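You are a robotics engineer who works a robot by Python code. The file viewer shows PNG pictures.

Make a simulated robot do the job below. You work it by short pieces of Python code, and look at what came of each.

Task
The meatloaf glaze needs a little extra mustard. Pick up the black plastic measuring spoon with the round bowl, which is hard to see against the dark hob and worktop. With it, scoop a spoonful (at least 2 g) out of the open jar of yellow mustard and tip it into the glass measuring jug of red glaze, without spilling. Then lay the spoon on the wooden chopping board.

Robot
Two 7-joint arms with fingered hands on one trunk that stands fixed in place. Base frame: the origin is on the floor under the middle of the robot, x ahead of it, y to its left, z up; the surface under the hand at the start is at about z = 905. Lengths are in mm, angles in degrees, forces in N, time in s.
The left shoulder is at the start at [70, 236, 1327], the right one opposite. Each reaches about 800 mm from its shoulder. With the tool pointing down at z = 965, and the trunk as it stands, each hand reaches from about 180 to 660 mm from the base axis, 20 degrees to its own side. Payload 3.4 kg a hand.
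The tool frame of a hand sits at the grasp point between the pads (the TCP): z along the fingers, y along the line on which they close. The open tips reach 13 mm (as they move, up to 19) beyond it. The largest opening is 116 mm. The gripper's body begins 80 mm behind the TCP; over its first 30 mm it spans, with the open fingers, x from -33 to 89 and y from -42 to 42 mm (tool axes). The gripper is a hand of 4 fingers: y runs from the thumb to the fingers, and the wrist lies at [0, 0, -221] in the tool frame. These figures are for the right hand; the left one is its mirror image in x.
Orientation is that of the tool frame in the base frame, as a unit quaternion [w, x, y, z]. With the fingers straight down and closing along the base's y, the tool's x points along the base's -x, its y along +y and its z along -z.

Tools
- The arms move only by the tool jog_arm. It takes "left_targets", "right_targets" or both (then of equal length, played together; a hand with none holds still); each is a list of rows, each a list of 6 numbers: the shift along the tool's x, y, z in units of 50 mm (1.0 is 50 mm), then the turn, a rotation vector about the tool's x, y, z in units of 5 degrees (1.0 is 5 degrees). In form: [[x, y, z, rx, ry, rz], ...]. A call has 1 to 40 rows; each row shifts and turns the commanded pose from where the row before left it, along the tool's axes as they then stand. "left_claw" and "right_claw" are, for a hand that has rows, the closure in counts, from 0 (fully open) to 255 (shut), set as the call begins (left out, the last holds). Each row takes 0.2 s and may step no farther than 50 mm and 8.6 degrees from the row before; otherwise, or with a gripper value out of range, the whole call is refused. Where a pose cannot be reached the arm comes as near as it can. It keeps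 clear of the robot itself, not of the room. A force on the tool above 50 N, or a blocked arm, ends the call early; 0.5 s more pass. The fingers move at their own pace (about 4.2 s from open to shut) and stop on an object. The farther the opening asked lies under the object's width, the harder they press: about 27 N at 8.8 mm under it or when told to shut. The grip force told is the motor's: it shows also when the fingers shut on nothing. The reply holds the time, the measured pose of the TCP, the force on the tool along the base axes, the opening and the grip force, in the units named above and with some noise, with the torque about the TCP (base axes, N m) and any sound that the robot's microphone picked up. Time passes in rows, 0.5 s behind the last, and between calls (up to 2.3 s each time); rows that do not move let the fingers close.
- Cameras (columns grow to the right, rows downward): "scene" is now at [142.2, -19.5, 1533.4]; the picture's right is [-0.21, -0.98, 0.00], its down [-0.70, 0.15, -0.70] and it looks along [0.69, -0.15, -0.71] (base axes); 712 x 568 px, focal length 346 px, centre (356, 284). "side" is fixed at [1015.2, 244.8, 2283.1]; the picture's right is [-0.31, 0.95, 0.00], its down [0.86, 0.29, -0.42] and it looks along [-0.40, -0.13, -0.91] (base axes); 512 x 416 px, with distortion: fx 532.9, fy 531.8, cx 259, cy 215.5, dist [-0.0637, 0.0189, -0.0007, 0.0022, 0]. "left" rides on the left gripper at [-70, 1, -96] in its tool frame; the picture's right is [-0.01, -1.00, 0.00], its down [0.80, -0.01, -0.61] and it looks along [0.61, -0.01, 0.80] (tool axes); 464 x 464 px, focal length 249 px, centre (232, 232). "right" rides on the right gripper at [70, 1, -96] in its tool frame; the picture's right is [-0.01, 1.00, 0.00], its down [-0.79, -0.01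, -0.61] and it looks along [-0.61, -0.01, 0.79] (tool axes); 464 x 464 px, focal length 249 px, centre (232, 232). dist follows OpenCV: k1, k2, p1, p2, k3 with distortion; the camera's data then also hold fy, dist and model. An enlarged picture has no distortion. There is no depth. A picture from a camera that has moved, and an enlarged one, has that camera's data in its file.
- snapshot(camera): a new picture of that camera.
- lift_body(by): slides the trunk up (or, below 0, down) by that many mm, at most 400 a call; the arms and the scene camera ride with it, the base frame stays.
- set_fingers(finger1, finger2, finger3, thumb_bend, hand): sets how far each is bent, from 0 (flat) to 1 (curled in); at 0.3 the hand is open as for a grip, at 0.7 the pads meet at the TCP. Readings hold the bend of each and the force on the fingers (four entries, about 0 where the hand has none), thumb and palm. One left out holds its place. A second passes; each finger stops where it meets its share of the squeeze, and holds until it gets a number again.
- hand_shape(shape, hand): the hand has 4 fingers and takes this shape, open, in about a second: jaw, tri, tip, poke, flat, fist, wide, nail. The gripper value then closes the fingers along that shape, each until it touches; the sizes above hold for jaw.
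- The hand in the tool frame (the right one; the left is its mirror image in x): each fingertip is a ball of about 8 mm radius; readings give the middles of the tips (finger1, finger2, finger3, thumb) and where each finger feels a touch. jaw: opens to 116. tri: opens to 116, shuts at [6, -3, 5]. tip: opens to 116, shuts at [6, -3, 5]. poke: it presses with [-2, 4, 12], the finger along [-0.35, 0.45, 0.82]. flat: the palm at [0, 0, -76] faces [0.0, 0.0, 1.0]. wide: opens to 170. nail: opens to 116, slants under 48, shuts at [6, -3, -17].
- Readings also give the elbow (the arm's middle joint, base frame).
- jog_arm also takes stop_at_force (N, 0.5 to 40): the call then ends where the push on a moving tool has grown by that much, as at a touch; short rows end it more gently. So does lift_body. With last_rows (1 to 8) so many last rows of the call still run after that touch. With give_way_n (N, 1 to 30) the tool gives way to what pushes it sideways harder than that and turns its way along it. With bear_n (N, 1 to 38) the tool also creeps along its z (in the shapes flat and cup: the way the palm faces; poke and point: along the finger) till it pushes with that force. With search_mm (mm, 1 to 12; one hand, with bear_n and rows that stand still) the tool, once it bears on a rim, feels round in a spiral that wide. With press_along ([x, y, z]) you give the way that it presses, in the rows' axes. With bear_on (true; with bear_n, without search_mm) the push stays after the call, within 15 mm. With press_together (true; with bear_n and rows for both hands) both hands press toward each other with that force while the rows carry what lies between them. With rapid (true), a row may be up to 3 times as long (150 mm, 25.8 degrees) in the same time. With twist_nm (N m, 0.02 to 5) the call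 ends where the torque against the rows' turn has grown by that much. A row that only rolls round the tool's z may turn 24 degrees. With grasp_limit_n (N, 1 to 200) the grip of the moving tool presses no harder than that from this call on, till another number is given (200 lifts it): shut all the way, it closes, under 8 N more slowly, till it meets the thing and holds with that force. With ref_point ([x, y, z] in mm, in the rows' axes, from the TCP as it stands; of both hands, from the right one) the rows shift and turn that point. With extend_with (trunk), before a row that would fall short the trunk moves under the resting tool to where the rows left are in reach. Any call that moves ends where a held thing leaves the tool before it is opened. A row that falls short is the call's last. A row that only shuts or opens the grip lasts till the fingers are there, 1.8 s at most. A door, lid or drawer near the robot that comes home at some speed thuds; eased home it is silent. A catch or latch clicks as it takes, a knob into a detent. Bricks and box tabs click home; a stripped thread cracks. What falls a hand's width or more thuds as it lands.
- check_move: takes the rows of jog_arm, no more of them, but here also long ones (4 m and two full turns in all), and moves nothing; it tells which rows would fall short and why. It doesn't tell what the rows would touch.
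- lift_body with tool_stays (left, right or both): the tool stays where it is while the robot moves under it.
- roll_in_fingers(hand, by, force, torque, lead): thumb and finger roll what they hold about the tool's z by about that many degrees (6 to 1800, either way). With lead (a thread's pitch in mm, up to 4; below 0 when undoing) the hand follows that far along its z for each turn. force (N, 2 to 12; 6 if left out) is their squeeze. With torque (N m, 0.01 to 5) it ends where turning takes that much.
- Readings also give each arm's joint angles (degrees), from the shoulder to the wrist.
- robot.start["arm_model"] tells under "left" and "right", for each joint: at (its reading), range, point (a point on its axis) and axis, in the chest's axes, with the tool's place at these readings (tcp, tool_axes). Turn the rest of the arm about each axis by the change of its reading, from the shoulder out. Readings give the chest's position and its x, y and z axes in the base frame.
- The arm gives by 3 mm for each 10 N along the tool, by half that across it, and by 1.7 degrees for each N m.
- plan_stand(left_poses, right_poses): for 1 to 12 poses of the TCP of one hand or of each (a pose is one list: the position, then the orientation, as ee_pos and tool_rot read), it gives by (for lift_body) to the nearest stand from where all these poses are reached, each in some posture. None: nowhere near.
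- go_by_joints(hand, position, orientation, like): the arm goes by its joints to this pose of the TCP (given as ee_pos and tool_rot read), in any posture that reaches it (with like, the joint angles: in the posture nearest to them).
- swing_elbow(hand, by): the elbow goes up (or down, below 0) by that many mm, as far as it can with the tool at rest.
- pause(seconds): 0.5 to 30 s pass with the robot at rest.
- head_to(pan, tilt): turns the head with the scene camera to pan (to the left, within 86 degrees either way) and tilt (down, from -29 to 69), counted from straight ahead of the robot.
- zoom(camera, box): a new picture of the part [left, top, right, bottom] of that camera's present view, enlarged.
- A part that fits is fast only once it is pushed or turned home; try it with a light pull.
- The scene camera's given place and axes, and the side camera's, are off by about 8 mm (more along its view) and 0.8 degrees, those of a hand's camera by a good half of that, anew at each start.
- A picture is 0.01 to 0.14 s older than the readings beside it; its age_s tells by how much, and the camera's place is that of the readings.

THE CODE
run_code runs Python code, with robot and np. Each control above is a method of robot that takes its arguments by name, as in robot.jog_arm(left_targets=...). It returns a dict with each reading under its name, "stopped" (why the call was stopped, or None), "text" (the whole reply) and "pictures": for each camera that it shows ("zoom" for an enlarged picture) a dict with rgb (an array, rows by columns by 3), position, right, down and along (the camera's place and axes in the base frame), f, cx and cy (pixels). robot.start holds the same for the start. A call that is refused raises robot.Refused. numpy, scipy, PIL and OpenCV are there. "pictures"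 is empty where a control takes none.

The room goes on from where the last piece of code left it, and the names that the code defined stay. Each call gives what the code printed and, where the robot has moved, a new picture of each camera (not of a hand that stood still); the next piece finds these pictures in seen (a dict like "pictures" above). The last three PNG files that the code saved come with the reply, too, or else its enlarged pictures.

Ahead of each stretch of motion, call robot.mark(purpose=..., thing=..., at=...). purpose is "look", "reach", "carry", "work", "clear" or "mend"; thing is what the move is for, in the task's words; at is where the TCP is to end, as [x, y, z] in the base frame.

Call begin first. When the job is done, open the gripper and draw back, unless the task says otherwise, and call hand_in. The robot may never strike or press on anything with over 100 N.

Request:
begin()

```text
The code runs in /workdir/runs/start0.
time_s: 0.0
left_ee_pos: [557.9, 113.7, 1165.0]
left_tool_rot: [-0.001, 0.0, 1.0, 0.0]
left_force: [0.2, -0.4, 0.0]
left_torque: [-0.02, 0.03, -0.01]
left_grip_width: 115.9
left_grasp_force: 0.1
left_shape: jaw
left_bend: [0.3, 0.3, 0.3, 0.3]
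left_finger forces: [0.1, 0.0, 0.1, 0.0, 0.0, 0.0]
left_fingertips: [[-19.9, 65.7, 4.9], [19.6, 66.2, 5.2], [18.9, -66.4, 5.3], [-19.1, -65.8, 4.9]]
left_joint angles: [97.0, 23.7, -89.7, 71.5, -85.0, 94.8, -41.9]
left_elbow: [331.1, 320.5, 1360.6]
right_ee_pos: [607.7, -236.4, 1119.5]
right_tool_rot: [-0.001, -0.001, 1.0, 0.0]
right_force: [-0.5, 0.1, -0.1]
right_torque: [0.02, -0.03, -0.03]
right_grip_width: 115.7
right_grasp_force: 0.1
right_shape: jaw
right_bend: [0.3, 0.3, 0.3, 0.3]
right_finger forces: [0.0, 0.0, 0.1, 0.0, 0.0, 0.1]
right_fingertips: [[19.3, 66.5, 5.5], [-18.6, 66.2, 5.1], [-19.5, -66.6, 5.2], [18.9, -66.1, 5.2]]
right_joint angles: [83.1, 29.2, -72.7, 57.6, -102.7, 98.2, 116.5]
right_elbow: [320.3, -348.0, 1304.7]
trunk travel left (down, up): [-834.0, 106.0]
chest position: [5.4, -1.1, 1326.2]
chest axes: [[1.0, 0.0, -0.0037], [0.0, 1.0, 0.0003], [0.0037, -0.0003, 1.0]]
head pan, tilt: [-12.3, 45.2]
at 0 s; pictures: scene, right, left, side
```

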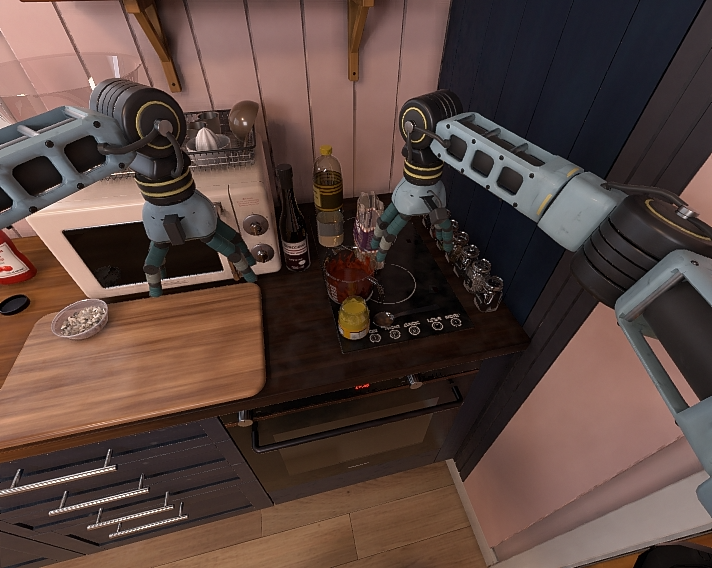

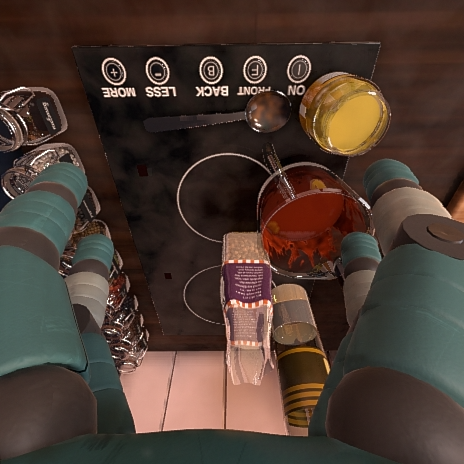

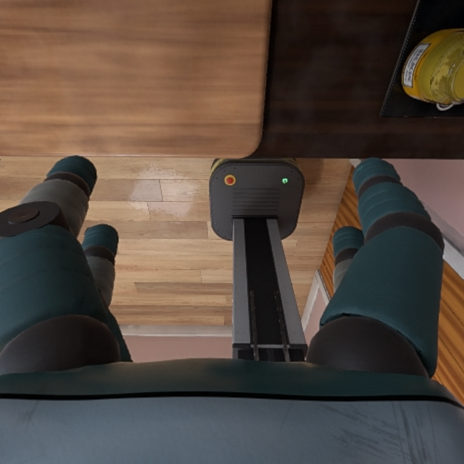

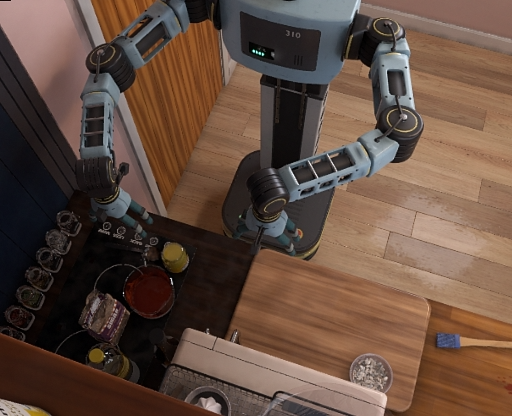

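```python
from PIL import Image
import json
print(robot.start.keys())
for k,p in robot.start['pictures'].items():
    print(k,{a:b for a,b in p.items() if a!='rgb'})
print(robot.start['arm_model'])
z1=robot.zoom(camera='right',box=[130,50,400,320])
z2=robot.zoom(camera='scene',box=[300,220,480,370])
z3=robot.zoom(camera='side',box=[80,200,220,340])
for i,z in enumerate([z1,z2,z3]):
    p=z['pictures']['zoom']; print({a:b for a,b in p.items() if a!='rgb'},p['rgb'].shape)
    Image.fromarray(p['rgb']).save(f'z{i}.png')
```

```text
dict_keys(['stopped', 'text', 'time_s', 'left_ee_pos', 'left_tool_rot', 'left_force', 'left_torque', 'left_grip_width', 'left_grasp_force', 'left_shape', 'left_bend', 'left_finger forces', 'left_fingertips', 'left_joint angles', 'left_elbow', 'right_ee_pos', 'right_tool_rot', 'right_force', 'right_torque', 'right_grip_width', 'right_grasp_force', 'right_shape', 'right_bend', 'right_finger forces', 'right_fingertips', 'right_joint angles', 'right_elbow', 'trunk travel left (down, up)', 'chest position', 'chest axes', 'head pan, tilt', 'pictures', 'arm_model'])
scene {'position': array([ 142.2,  -19.5, 1533.4]), 'right': array([-2.136e-01, -9.769e-01,  5.000e-04]), 'down': array([-0.6955,  0.1518, -0.7023]), 'along': array([ 0.686 , -0.1503, -0.7119]), 'f': 346.1, 'cx': 356.0, 'cy': 284.0, 'age_s': 0.052}
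right {'position': array([ 537.1, -237. , 1214.5]), 'right': array([8.3e-03, 1.0e+00, 7.0e-04]), 'down': array([ 0.7948, -0.007 ,  0.6068]), 'along': array([ 0.6068, -0.0045, -0.7948]), 'f': 249.2, 'cx': 232.0, 'cy': 232.0, 'age_s': 0.038}
left {'position': array([ 628.6,  113.8, 1260.8]), 'right': array([ 1.03e-02, -1.00e+00,  1.00e-04]), 'down': array([-0.7944, -0.0081,  0.6073]), 'along': array([-0.6073, -0.0063, -0.7944]), 'f': 249.2, 'cx': 232.0, 'cy': 232.0, 'age_s': 0.023}
side {'position': array([1015.2,  244.8, 2283.1]), 'right': array([-0.3145,  0.9493,  0.    ]), 'down': array([ 0.8606,  0.2851, -0.4221]), 'along': array([-0.4006, -0.1327, -0.9066]), 'f': 532.9, 'cx': 259.0, 'cy': 215.5, 'fy': 531.8, 'dist': array([-0.0637,  0.0189, -0.0007,  0.0022,  0.    ]), 'model': 'radial', 'age_s': 0.077}
{'left': {'at': [97.01, 23.67, -89.74, 71.52, -84.98, 94.84, -41.92], 'range': [[-66.0, 170.0], [-23.0, 147.0], [-147.0, 147.0], [2.0, 144.0], [-164.0, 164.0], [-115.0, 115.0], [-172.0, 172.0]], 'point': [[65.1, 169.6, 0.3], [65.1, 236.5, 0.3], [139.6, 269.5, 9.7], [325.0, 320.1, 33.3], [410.7, 267.3, 44.6], [547.9, 114.3, 62.9], [548.3, 114.3, 7.9]], 'axis': [[0.0, -1.0, 0.0003], [-0.1258, 0.0003, 0.9921], [-0.9086, -0.4015, -0.1151], [0.1276, -0.0044, -0.9918], [-0.6652, 0.7414, -0.0889], [0.7441, 0.6681, 0.0045], [-0.0064, 0.0004, 1.0]], 'slides': [False, False, False, False, False, False, False], 'tcp': [549.3, 114.2, -158.5], 'tool_axes': [[-1.0, 0.0001, -0.0064], [0.0001, 1.0, -0.0004], [0.0064, -0.0004, -1.0]]}, 'right': {'at': [83.06, 29.23, -72.75, 57.63, -102.72, 98.19, 116.53], 'range': [[-66.0, 170.0], [-23.0, 147.0], [-147.0, 147.0], [2.0, 144.0], [-164.0, 164.0], [-115.0, 115.0], [-172.0, 172.0]], 'point': [[65.1, -168.7, 0.4], [65.1, -235.6, 0.4], [136.2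, -275.7, -7.9], [316.4, -345.3, -20.6], [415.6, -327.0, -12.4], [598.2, -235.6, 18.1], [598.5, -235.7, -36.9]], 'axis': [[0.0, -1.0, 0.0003], [-0.117, -0.0003, -0.9931], [0.8667, -0.4884, -0.102], [-0.0321, -0.2585, 0.9655], [0.8845, 0.4425, 0.1479], [-0.4469, 0.8946, -0.0034], [0.0064, -0.0006, -1.0]], 'slides': [False, False, False, False, False, False, False], 'tcp': [599.6, -235.8, -203.3], 'tool_axes': [[-1.0, -0.0003, -0.0064], [-0.0003, 1.0, -0.0006], [0.0064, -0.0006, -1.0]]}}
{'position': array([ 537.1, -237. , 1214.5]), 'right': array([8.3e-03, 1.0e+00, 7.0e-04]), 'down': array([ 0.7948, -0.007 ,  0.6068]), 'along': array([ 0.6068, -0.0045, -0.7948]), 'f': 428.2, 'cx': 175.3, 'cy': 312.8, 'age_s': 0.038} (464, 464, 3)
{'position': array([ 142.2,  -19.5, 1533.4]), 'right': array([-2.136e-01, -9.769e-01,  5.000e-04]), 'down': array([-0.6955,  0.1518, -0.7023]), 'along': array([ 0.686 , -0.1503, -0.7119]), 'f': 1310.4, 'cx': 227.3, 'cy': 242.3, 'age_s': 0.052} (568, 712, 3)
{'position': array([1015.2,  244.8, 2283.1]), 'right': array([-0.3145,  0.9493,  0.    ]), 'down': array([ 0.8606,  0.2851, -0.4221]), 'along': array([-0.4006, -0.1327, -0.9066]), 'f': 1560.9, 'cx': 578.7, 'cy': 45.7, 'age_s': 0.077} (416, 512, 3)
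at 0 s; pictures: z0.png, z1.png, z2.png
```

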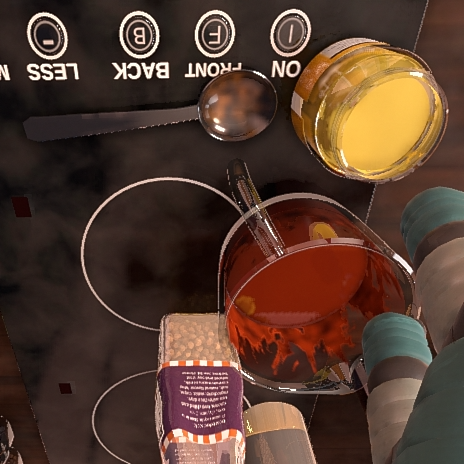

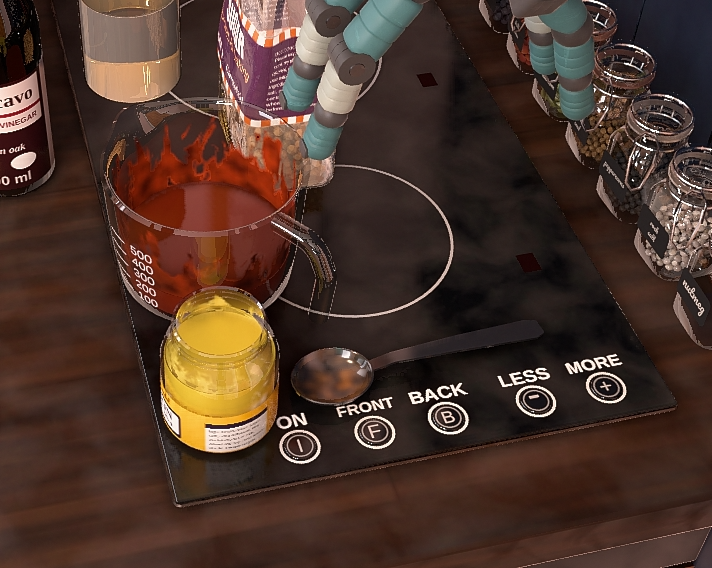

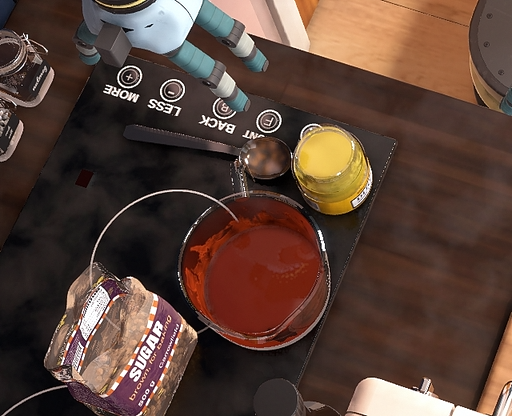

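```python
import cv2
from scipy.spatial.transform import Rotation as Rot
np.set_printoptions(precision=2,suppress=True)
def ray(p,u,v):
    d=p['along']+p['right']*(u-p['cx'])/p['f']+p['down']*(v-p['cy'])/p.get('fy',p['f'])
    return np.array(p['position'],float),d/np.linalg.norm(d)
def onz(p,u,v,z):
    o,d=ray(p,u,v); return o+d*(z-o[2])/d[2]
def proj(p,P):
    q=np.asarray(P,float)-p['position']
    z=q@p['along']
    return np.stack([p['cx']+p['f']*(q@p['right'])/z,p['cy']+p.get('fy',p['f'])*(q@p['down'])/z],-1)
def tri(*obs):
    A=np.zeros((3,3));b=np.zeros(3);R=[]
    for p,u,v in obs:
        o,d=ray(p,u,v);M=np.eye(3)-np.outer(d,d);A+=M;b+=M@o;R.append((o,M))
    x=np.linalg.solve(A,b)
    return x,[round(float(np.linalg.norm(M@(x-o))),1) for o,M in R]
def zm(cam,box,name=None,gamma=1.0,scale=1):
    p=robot.zoom(camera=cam,box=box)['pictures']['zoom']
    if name: save(p,name,gamma,scale)
    return p
def save(p,name,gamma=1.0,scale=1):
    im=(255*(p['rgb']/255.)**gamma).astype(np.uint8)
    if scale!=1: im=cv2.resize(im,None,fx=scale,fy=scale,interpolation=cv2.INTER_CUBIC)
    Image.fromarray(im).save(name)
R1,S1,D1=[z['pictures']['zoom'] for z in (z1,z2,z3)]
print('F',tri((R1,214,35),(S1,374.5,431),(D1,268.5,121)))
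print('LESS',tri((R1,47,35),(S1,534.5,402),(D1,172,90)))
print('ON',tri((R1,289,34),(S1,299,446)))
print('B',tri((R1,139,35),(S1,447,417)))
print('red',tri((R1,22,207),(S1,528,262),(D1,85,178)))
print('handle end',tri((R1,25,128),(S1,542,328),(D1,124,131)))
print('bowl',tri((R1,237,105),(S1,332,376),(D1,265,158)))
R2=zm('right',[135,50,305,180],'a.png',0.6,2)
S2=zm('scene',[365,280,455,352],'b.png',0.6,1.5)
D2=zm('side',[105,215,190,285],'c.png',0.6,2)
```

```text
F (array([ 570.15, -209.6 ,  905.73]), [9.9, 8.3, 5.1])
LESS (array([ 569.66, -309.63,  907.94]), [10.7, 8.6, 5.6])
ON (array([ 565.35, -162.25,  911.04]), [8.3, 8.3])
B (array([ 562.97, -250.54,  920.63]), [8.2, 8.2])
red (array([ 679.34, -349.97,  906.01]), [10.2, 9.9, 3.5])
handle end (array([ 623.16, -335.82,  906.44]), [10.7, 8.8, 4.7])
bowl (array([ 608.44, -194.22,  913.26]), [10.1, 9.0, 5.6])
at 0 s; pictures: a.png, b.png, c.png
```

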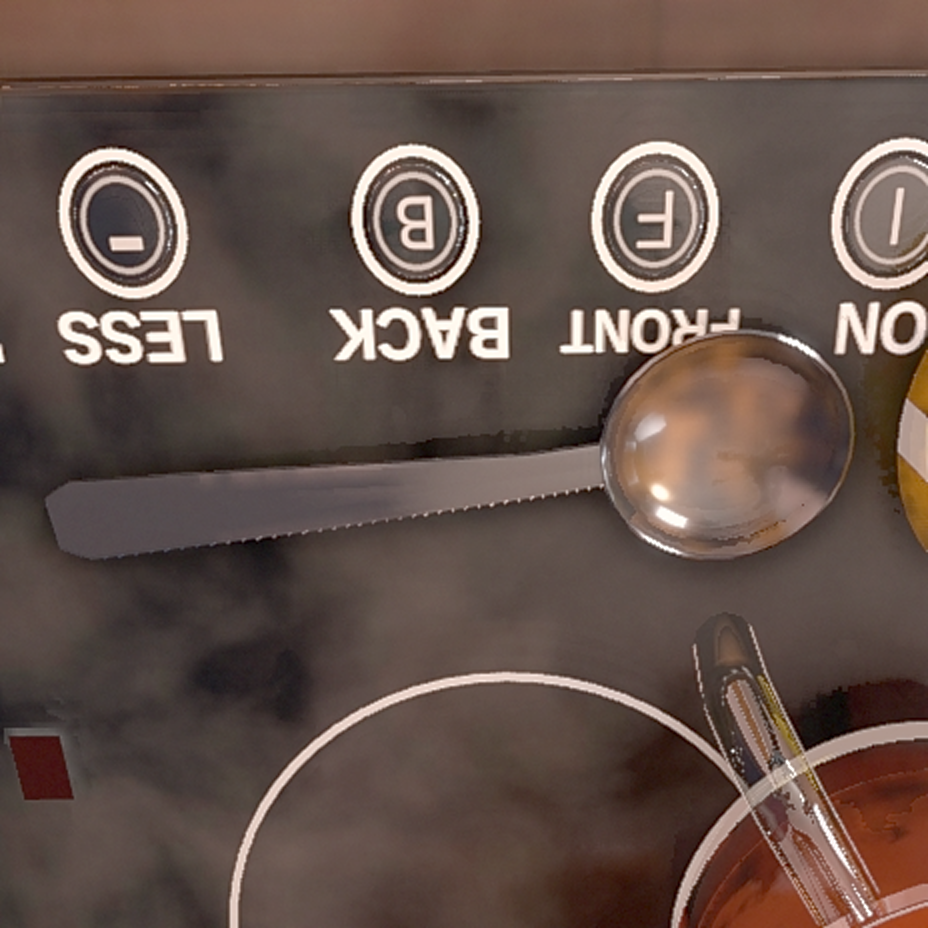

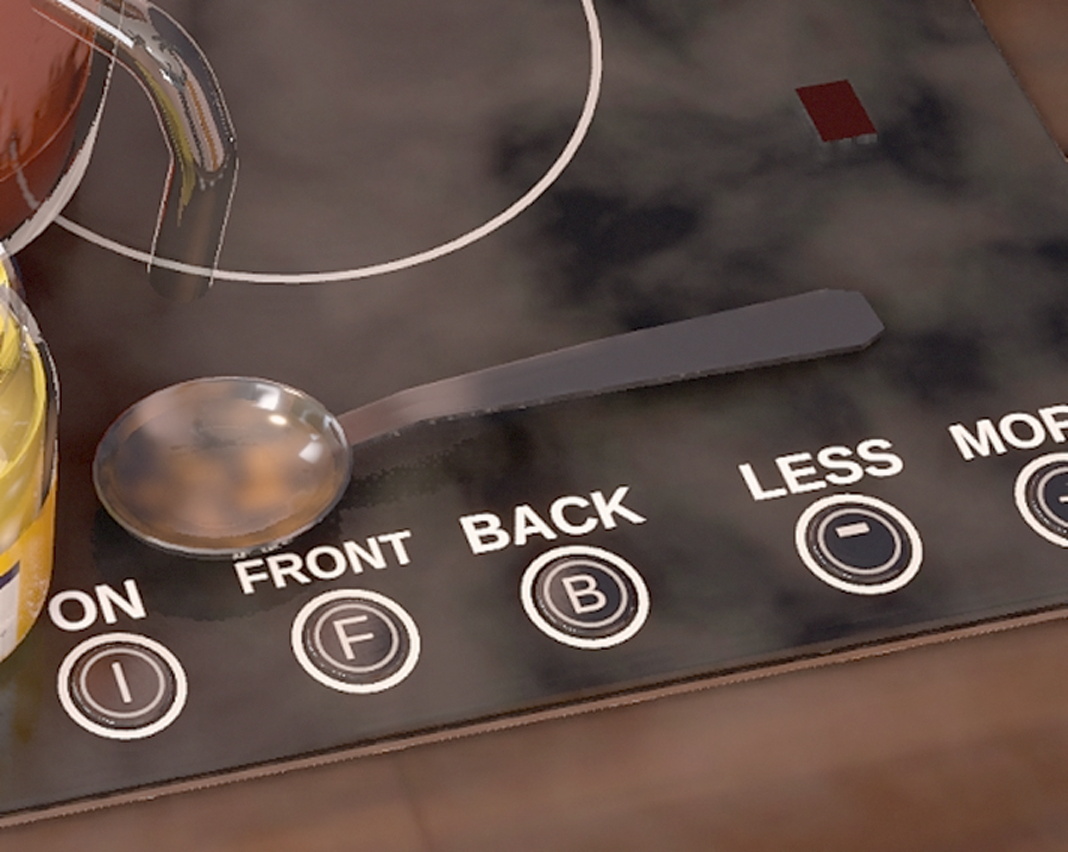

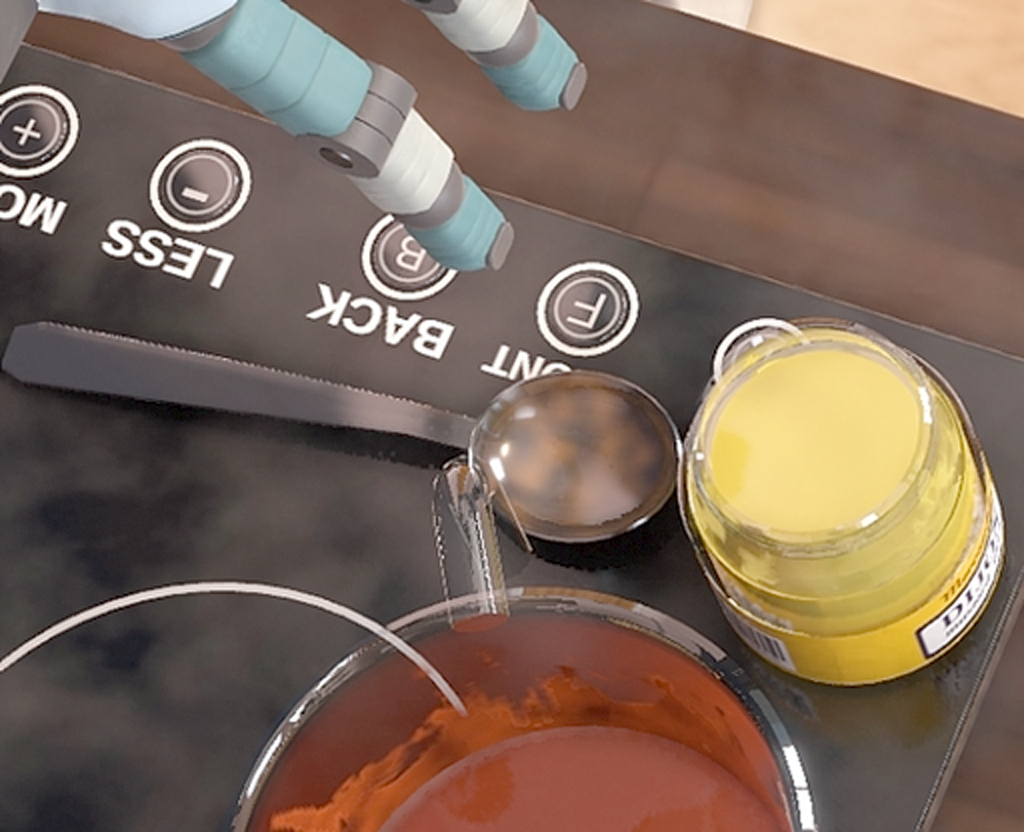

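```python
R3=zm('right',[290,60,400,170],'a.png',0.8,2)
S3=zm('scene',[320,290,390,346],'b.png',0.8,1.5)
D3=zm('side',[150,235,202,277],'c.png',0.8,2)
for p in (R2,S2,D2,R3,S3,D3): print(p['f'],p['cx'],p['cy'],p['rgb'].shape)
```

```text
680.1 264.8 551.3 (464, 464, 3)
2730.0 -70.0 31.6 (568, 712, 3)
3133.1 915.7 2.9 (416, 512, 3)
1051.0 -244.7 725.5 (464, 464, 3)
3510.0 366.1 -60.9 (568, 712, 3)
5199.8 1068.7 -189.6 (416, 512, 3)
at 0 s; pictures: a.png, b.png, c.png
```

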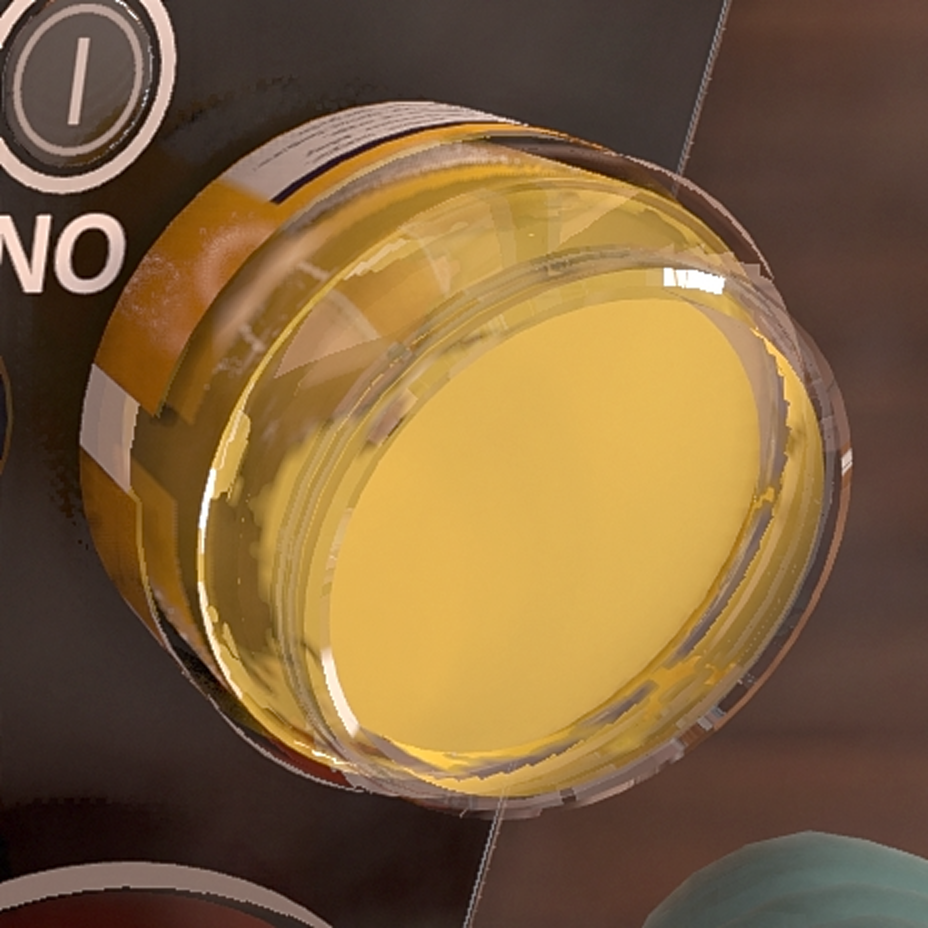

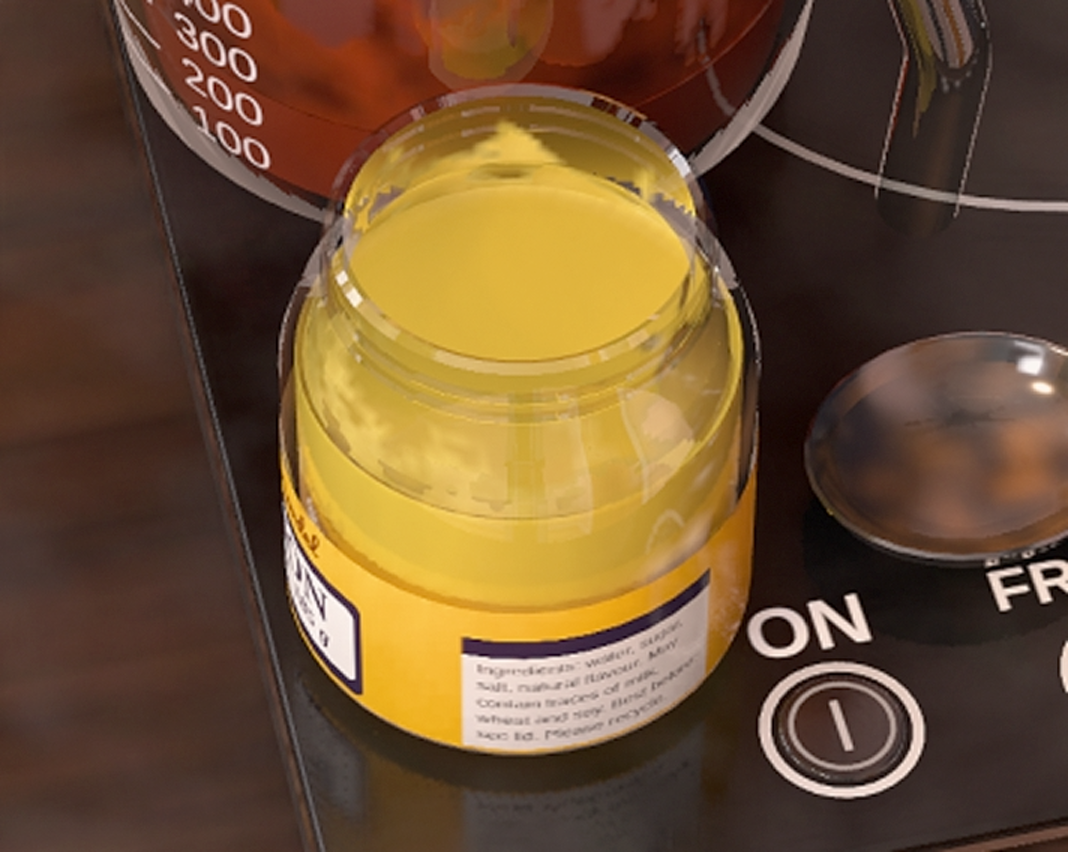

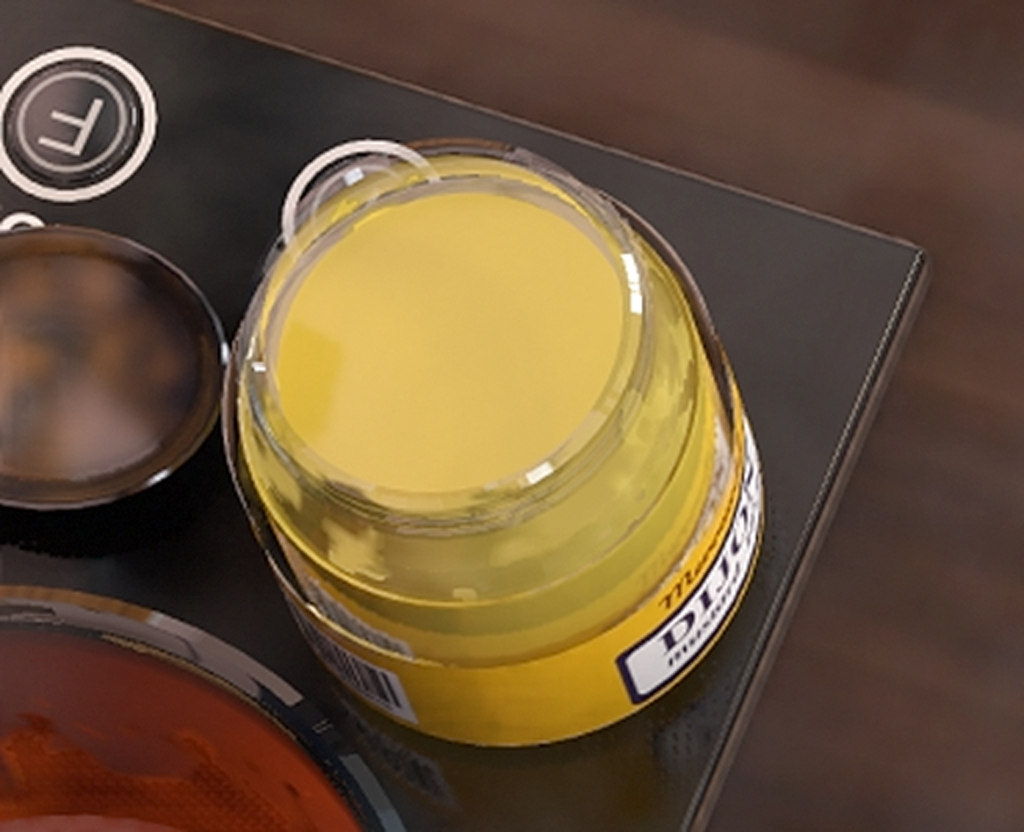

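```python
R4=zm('right',[60,30,390,360],'a.png',0.6,2)
S4=zm('scene',[325,215,495,360],'b.png',0.6,1.5)
D4=zm('side',[40,195,210,345],'c.png',0.6,2)
```

```text
at 0 s; pictures: a.png, b.png, c.png
```

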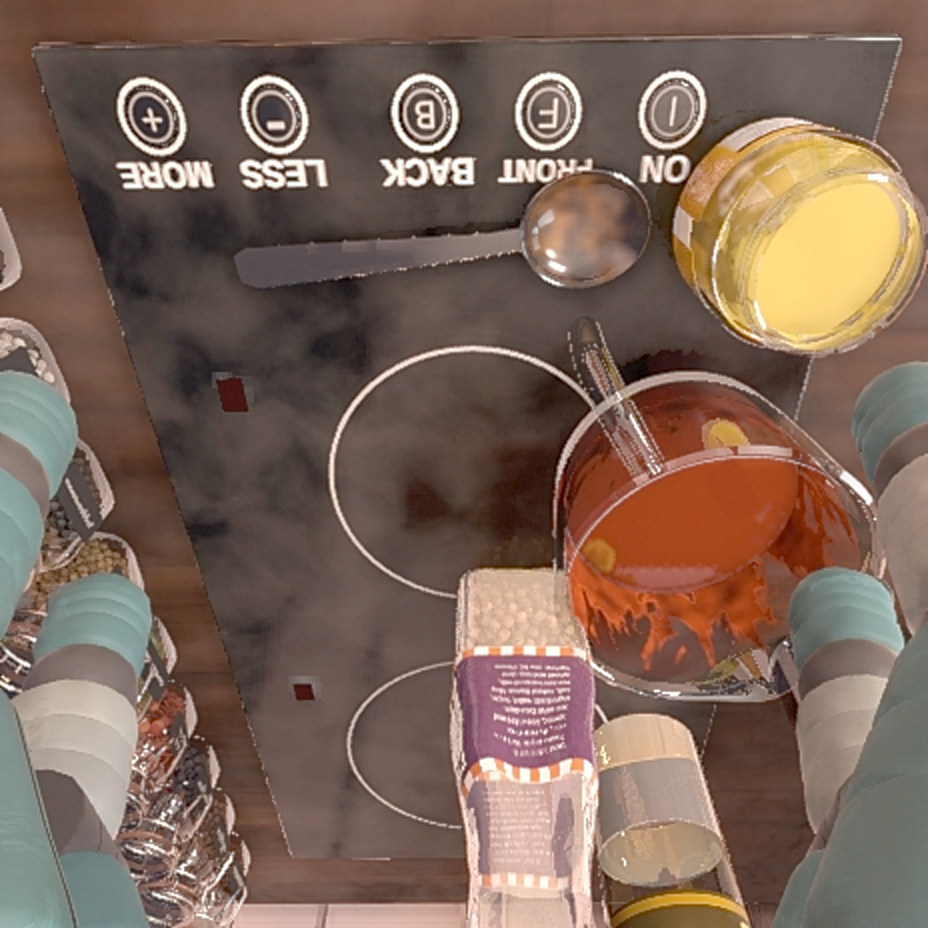

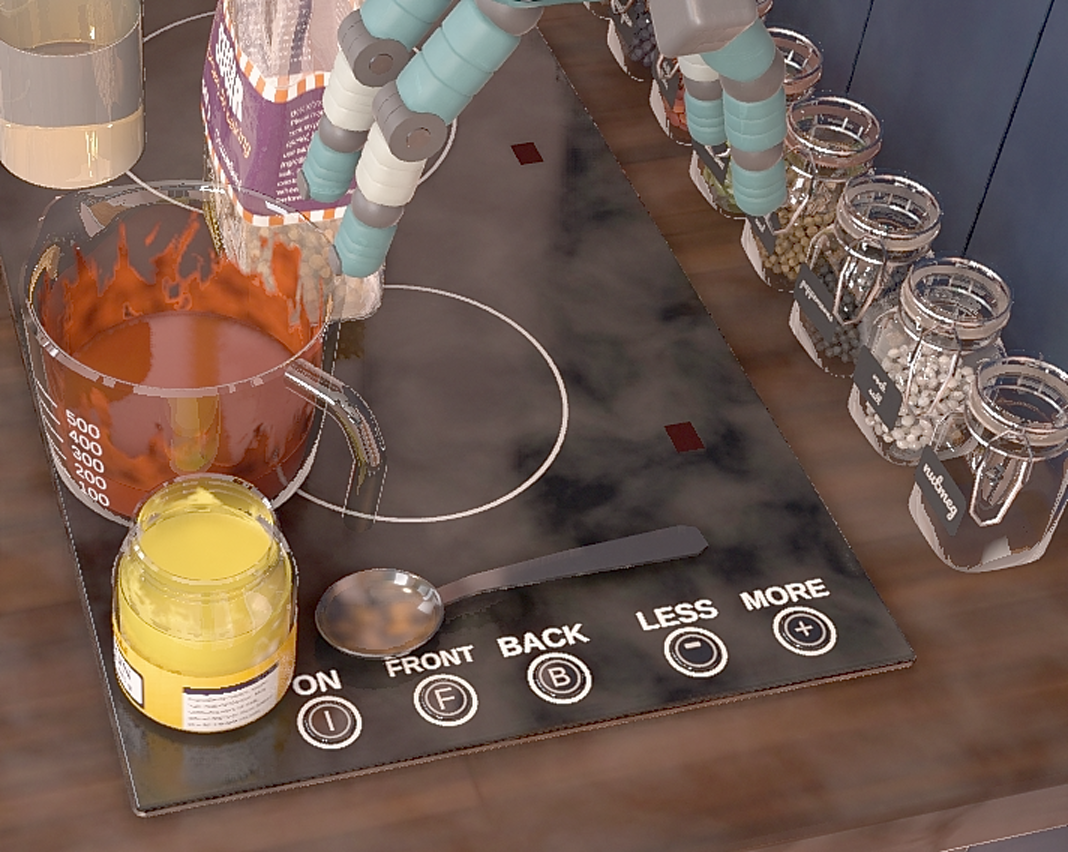

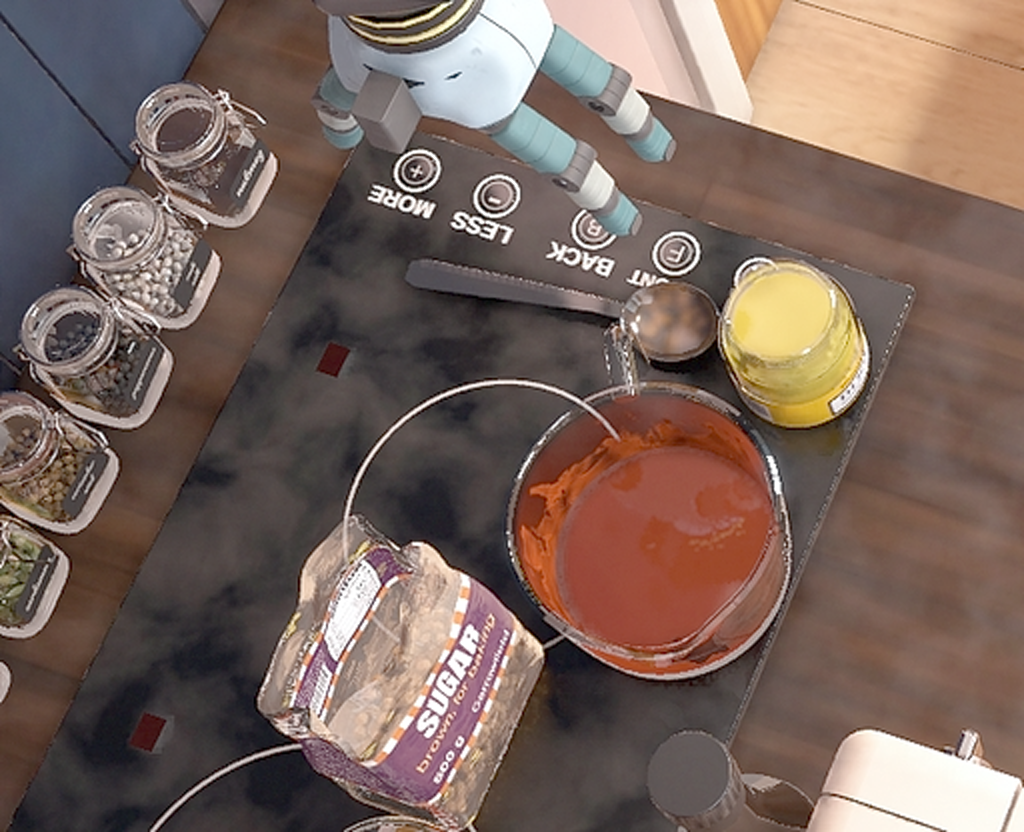

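```python
from scipy.optimize import least_squares
def sc(p,s):
    q=dict(p);q['f']=p['f']*s;q['cx']=p['cx']*s;q['cy']=p['cy']*s
    q['rgb']=cv2.resize(p['rgb'],None,fx=s,fy=s,interpolation=cv2.INTER_CUBIC);return q
def corr(p,c):
    # correction in the camera's own frame
    q=dict(p);M=np.stack([p['right'],p['down'],p['along']],1)
    q['position']=p['position']+M@c[:3]
    M2=M@Rot.from_rotvec(np.radians(c[3:])).as_matrix()
    q['right'],q['down'],q['along']=M2.T
    return q
r4,s4,d4=sc(R4,2),sc(S4,1.5),sc(D4,2)
r2,s2,d2=sc(R2,2),sc(S2,1.5),sc(D2,2)
r3,s3,d3=sc(R3,2),sc(S3,1.5),sc(D3,2)
feat={
'MORE':[('r',r4,152,115),('s',s4,805,631),('d',d2,29,131)],
'LESS':[('r',r2,123,223),('s',s2,858,544),('d',d2,200,185)],
'B':[('r',r2,416,220),('s',s2,585,597),('d',d2,411,254)],
'F':[('r',r2,655,217),('s',s2,356,641),('d',d2,587,309)],
'ON':[('r',r4,672,110),('s',s2,122,686)],
'red1':[('r',r4,232,394),('s',s4,685,437),('d',d4,333,359)],
'red2':[('r',r4,304,691),('s',s4,527,153),('d',d4,147,733)],
'cL':[('r',r4,900,39),('s',s4,138,810),('d',d4,912,287)],
'cR':[('r',r4,33,47),('s',s4,914,658)],
}
st=robot.start
def Rm(q): return Rot.from_quat([q[1],q[2],q[3],q[0]]).as_matrix()
tipsW=np.array(st['right_ee_pos'])+np.array([[19,66,5],[-19,66,5],[-19,-66,5],[19,-66,5]])@Rm(st['right_tool_rot']).T
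known=[(tipsW[0],'s',s4,358,257),(tipsW[1],'s',s4,323,183),(tipsW[2],'s',s4,708,128),(tipsW[3],'s',s4,759,195),(tipsW[0],'d',d4,656,146),(tipsW[1],'d',d4,622,220),(tipsW[2],'d',d4,342,132)]
names=list(feat)
def unpack(x): return {'r':x[0:6],'s':x[6:12],'d':x[12:18]},x[18],x[19:].reshape(-1,2)
def res(x):
    C,z,P=unpack(x);r=[]
    for i,n in enumerate(names):
        X=np.r_[P[i],z]
        for c,p,u,v in feat[n]:
            q=corr(p,C[c]); dist=(X-q['position'])@q['along']
            r+=list((proj(q,X)-[u,v])*dist/q['f']/0.5)
    for X,c,p,u,v in known:
        q=corr(p,C[c]); dist=(X-q['position'])@q['along']
        r+=list((proj(q,X)-[u,v])*dist/q['f']/2.0)
    r+=list(C['r']/[3,3,4,.35,.35,.35])+list(C['s']/[5,5,8,.6,.6,.6])+list(C['d']/[5,5,8,.6,.6,.6])
    r.append((z-908)/6)
    return np.array(r)
x0=np.r_[np.zeros(18),908,np.concatenate([onz(*feat[n][0][1:],908)[:2] for n in names])]
sol=least_squares(res,x0);C,zh,P=unpack(sol.x)
print(C,zh);print(dict(zip(names,P)));print(sol.fun)
cov=np.linalg.inv(sol.jac.T@sol.jac);print(np.sqrt(np.diag(cov)))
```

```text
{'r': array([ 2.58,  2.52,  3.65, -0.12,  0.24,  0.06]), 's': array([1.69, 7.58, 2.92, 0.2 , 0.64, 0.46]), 'd': array([ 0.85,  1.03,  1.47,  0.4 ,  0.16, -0.26])} 907.9665404494967
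{'MORE': array([ 565.21, -354.67]), 'LESS': array([ 565.32, -309.68]), 'B': array([ 565.34, -254.62]), 'F': array([ 565.15, -209.48]), 'ON': array([ 564.92, -164.33]), 'red1': array([ 673.26, -349.71]), 'red2': array([ 872.12, -348.94]), 'cL': array([544.27, -88.  ]), 'cR': array([ 544.55, -390.1 ])}
[ 0.01  0.5  -0.22  0.67 -0.26 -0.34  0.49  0.06  0.48  0.33 -0.19  0.24
 -0.01  0.33 -0.05  0.08  0.07 -0.36  0.05  0.26 -0.2   0.34 -0.26 -0.23
 -0.28  0.33 -0.17  0.61 -0.06  0.1  -0.    0.38 -0.06  0.18 -0.13 -0.18
  0.07 -0.69  0.36 -0.09  0.13 -0.7   0.5  -0.86  0.39  0.51 -0.07 -0.56
 -0.23 -0.8  -0.27  0.32  0.08  0.01  0.11 -0.31 -0.5   0.36 -0.35 -0.08
 -0.51  0.15  0.72  0.37  0.86  0.84  0.91 -0.33  0.7   0.18  0.34  1.52
  0.37  0.33  1.07  0.77  0.17  0.21  0.18  0.67  0.26 -0.44 -0.01]
[1.67 1.29 1.6  0.19 0.24 0.24 2.85 2.09 3.58 0.17 0.23 0.21 4.33 4.24
 6.46 0.19 0.19 0.23 1.95 1.25 1.41 1.2  1.28 1.19 1.16 1.21 1.11 1.28
 1.14 1.31 1.43 1.9  1.82 1.4  1.25 1.31 1.61]
at 0 s; pictures: none, as the robot has not moved
```

```python
cr=lambda p:corr(p,C['r']);cs=lambda p:corr(p,C['s']);cd=lambda p:corr(p,C['d'])
a,b,c=cr(r2),cs(s2),cd(d2)
print('end corner near',tri((a,70,483),(b,866,346),(c,40,324)))
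print('end corner near2',tri((a,45,498),(b,885,325),(c,14,328)))
print('end corner far2',tri((a,59,545),(b,862,293),(c,1,367)))
print('end corner far',tri((a,93,559),(b,824,289),(c,22,381)))
print('neck near',tri((a,602,446),(b,352,444),(c,476,420)))
print('neck far',tri((a,604,487),(b,337,415),(c,468,449)))
print('bowl c',tri((a,728,444),(b,223,465),(c,576,455)))
# ellipse fit for the bowl rim
def fit_ell(obs,x0,fix=None):
    t=np.linspace(0,2*np.pi,720)
    def curve(x):
        M=Rot.from_euler('zyx',x[5:8],degrees=True).as_matrix()
        return x[:3]+np.stack([x[3]*np.cos(t),x[4]*np.sin(t),0*t],1)@M.T
    def res(x):
        r=[]
        Pc=curve(x)
        for p,pts in obs:
            uv=proj(p,Pc);k=np.linalg.norm(x[:3]-p['position'])/p['f']
            for q in pts: r.append(np.min(np.linalg.norm(uv-q,axis=1))*k)
        if fix: r+=list(fix(x))
        return r
    s=least_squares(res,x0,diff_step=1e-4,x_scale=1.0);return s.x,np.round(s.fun,1)
obs=[(a,[(602,452),(625,380),(680,340),(745,329),(810,348),(850,400),(850,460),(810,525),(720,560),(650,540),(612,497)]),
(b,[(93,470),(115,420),(170,385),(235,376),(300,391),(340,425),(353,465),(325,520),(260,551),(200,554),(130,528)]),
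(c,[(470,450),(490,400),(545,372),(600,373),(655,403),(682,460),(655,513),(580,540),(510,520)])]
x,f=fit_ell(obs,np.array([603,-193,918,23,26,1,1,1.]));print(x,f)
a,b,c=cr(r3),cs(s3),cd(d3)
circ=lambda x:[(x[3]-x[4])*5,x[5],x[6]*3,x[7]*3]
print('inner rim',fit_ell([(a,[(332,600),(345,510),(400,420),(480,347),(570,305),(660,297),(780,370),(822,470),(800,580),(700,700),(600,770),(500,795),(365,730)]),(b,[(345,240),(380,310),(450,350),(520,360),(600,343),(670,293),(692,225),(660,150),(590,108),(520,97),(430,115),(365,170)]),(c,[(265,320),(290,420),(350,478),(430,495),(530,462),(600,390),(622,310),(590,220),(520,168),(440,156)])],np.array([596,-130,985,27,27,.1,.1,.1]),circ))
print('mustard level',fit_ell([(a,[(198,560),(215,440),(270,345),(360,255),(460,195),(560,178),(225,680)]),(b,[(296,360),(320,440),(400,497),(520,518),(640,490),(720,420),(742,340)]),(c,[(260,500),(330,575),(450,604),(560,578),(660,490),(698,380)])],np.array([596,-130,960,35,35,.1,.1,.1]),circ))
print('base',fit_ell([(a,[(80,430),(105,320),(190,200),(300,125),(400,101)]),(b,[(330,685),(420,740),(520,755),(640,730),(720,670)]),(c,[(400,725),(500,746),(620,715),(720,630),(762,520)])],np.array([596,-130,910,37,37,.1,.1,.1]),circ))
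a,b,c=cr(r4),cs(s4),cd(d4)
print('jug rim',fit_ell([(a,[(570,570),(600,512),(660,470),(740,451),(820,470),(865,515),(600,665),(680,695)]),(b,[(25,305),(60,360),(130,388),(200,391),(280,370),(330,320),(325,250),(270,200),(200,185)]),(c,[(511,530),(535,450),(590,400),(650,387),(720,407),(770,470),(540,605),(600,647)])],np.array([700,-140,1000,65,65,.1,.1,.1]),circ))
print('glaze',fit_ell([(a,[(620,585),(680,588),(740,565),(785,520)]),(b,[(80,350),(130,318),(190,310),(250,325),(290,352)]),(c,[(560,560),(575,500),(620,460),(680,447),(740,468),(575,620)])],np.array([700,-140,950,60,60,.1,.1,.1]),circ))
```

```text
end corner near (array([ 610.58, -329.47,  909.32]), [0.3, 0.1, 0.2])
end corner near2 (array([ 613.6 , -334.65,  910.52]), [0.3, 0.2, 0.2])
end corner far2 (array([ 623.28, -333.92,  909.5 ]), [0.4, 0.3, 0.4])
end corner far (array([ 625.51, -326.84,  910.61]), [0.3, 0.3, 0.1])
neck near (array([ 602.63, -219.33,  918.33]), [0.3, 0.4, 0.2])
neck far (array([ 610.06, -218.51,  918.4 ]), [0.1, 0.6, 0.5])
bowl c (array([ 602.98, -193.98,  918.09]), [0.6, 0.5, 0.4])
[ 603.14 -194.1   918.67   21.04   25.12    1.23   -1.65    0.08] [0.2 0.5 0.1 0.2 0.4 0.4 0.1 0.1 0.3 0.  0.2 0.3 0.4 0.  0.2 0.3 0.1 0.1
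 0.1 0.1 0.2 0.6 0.5 0.  0.1 0.3 0.5 0.4 0.3 0.2 0.1]
inner rim (array([ 601.21, -125.35,  986.71,   24.06,   24.04,   -0.1 ,    0.04,
          0.04]), array([ 0.7,  0.6,  0.7,  0.8,  0.8,  0.6,  0.4,  0.9,  0.8,  0.8,  0.4,
        0.1,  0.6,  0.5,  0.5,  0.6,  0.6,  0.8,  0.5,  0.3,  0.3,  0.3,
        0.2,  0.2,  0.4,  0.5,  0.1,  0.9,  0.9,  0.2,  0. ,  0. ,  0.4,
        0.5,  0.5,  0.1, -0.1,  0.1,  0.1]))
mustard level (array([ 601.17, -125.3 ,  962.82,   31.46,   31.42,   -0.1 ,    0.01,
         -0.02]), array([ 0.6,  0.4,  0.1,  0.1,  0.5,  0.1,  0.4,  0.4,  0.8,  0.2,  0.4,
        0.4,  0.3,  0.2,  0.2,  0.7,  0.2,  0.1,  0.4,  0.2,  0.2, -0.1,
        0. , -0. ]))
base (array([ 601.11, -125.09,  912.12,   33.86,   33.85,    0.03,    0.  ,
          0.01]), array([0.4, 0.1, 0.3, 0.2, 0.1, 0.3, 0.1, 0.4, 0.2, 0.8, 0.4, 0.2, 0.4,
       0.3, 0.1, 0.1, 0. , 0. , 0. ]))
jug rim (array([ 718.84, -142.6 ,  996.71,   61.12,   61.03,    0.6 ,    0.09,
         -0.1 ]), array([ 2. ,  0.5,  0.9,  0.8,  1. ,  1.3,  1.5,  0.6,  0.1,  0.9,  0.3,
        0.7,  0.2,  0.1,  0.5,  0.9,  0.1,  0.9,  0.3,  1.9,  1. ,  0.3,
        0.4,  0.9,  2.3,  0.4,  0.6,  0.3, -0.3]))
glaze (array([ 717.45, -142.96,  935.4 ,   52.33,   52.31,   -0.12,    0.02,
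          0.  ]), array([ 0.8,  0.6,  0.7,  0.5,  0.3,  0.6,  0.4,  0.5,  0.3,  1.4,  0.7,
        0.5,  0.2,  0.2,  0.7,  0.1, -0.1,  0.1,  0. ]))
at 0 s; pictures: none, as the robot has not moved
```

```python
S5=zm('scene',[120,230,350,430],'a.png',0.8,1.5)
D5=zm('side',[200,220,450,416],'b.png',0.8,2)
S6=zm('scene',[260,130,440,290],'c.png',0.7,1.5)
a,b,c=cr(r2),cs(s2),cd(d2)
# handle edges: near edge (toward robot) and far edge, polylines in right and scene pictures
def prof(pa,pb):
    pb=np.array(pb,float)
    for u,v in pa:
        best=None
        for z in np.arange(905,930,0.1):
            X=onz(a,u,v,z);q=proj(b,X);e=abs(q[1]-np.interp(q[0],pb[:,0],pb[:,1]))
            if best is None or e<best[0]:best=(e,X)
        print(best[1])
prof([(100,558),(200,545),(300,531),(400,517),(450,509),(500,502),(550,495),(600,488)],[(337,415),(370,401),(410,387),(450,377),(530,358),(650,329),(824,289)])
```

```text
[ 625.4  -325.59  910.6 ]
[ 622.23 -303.21  913.1 ]
[ 618.9  -281.38  915.7 ]
[ 615.75 -260.2   917.9 ]
[ 613.88 -249.77  919.5 ]
[ 612.38 -239.54  920.5 ]
[ 611.15 -229.42  920.4 ]
[ 610.49 -219.22  917.9 ]
at 0 s; pictures: a.png, b.png, c.png
```

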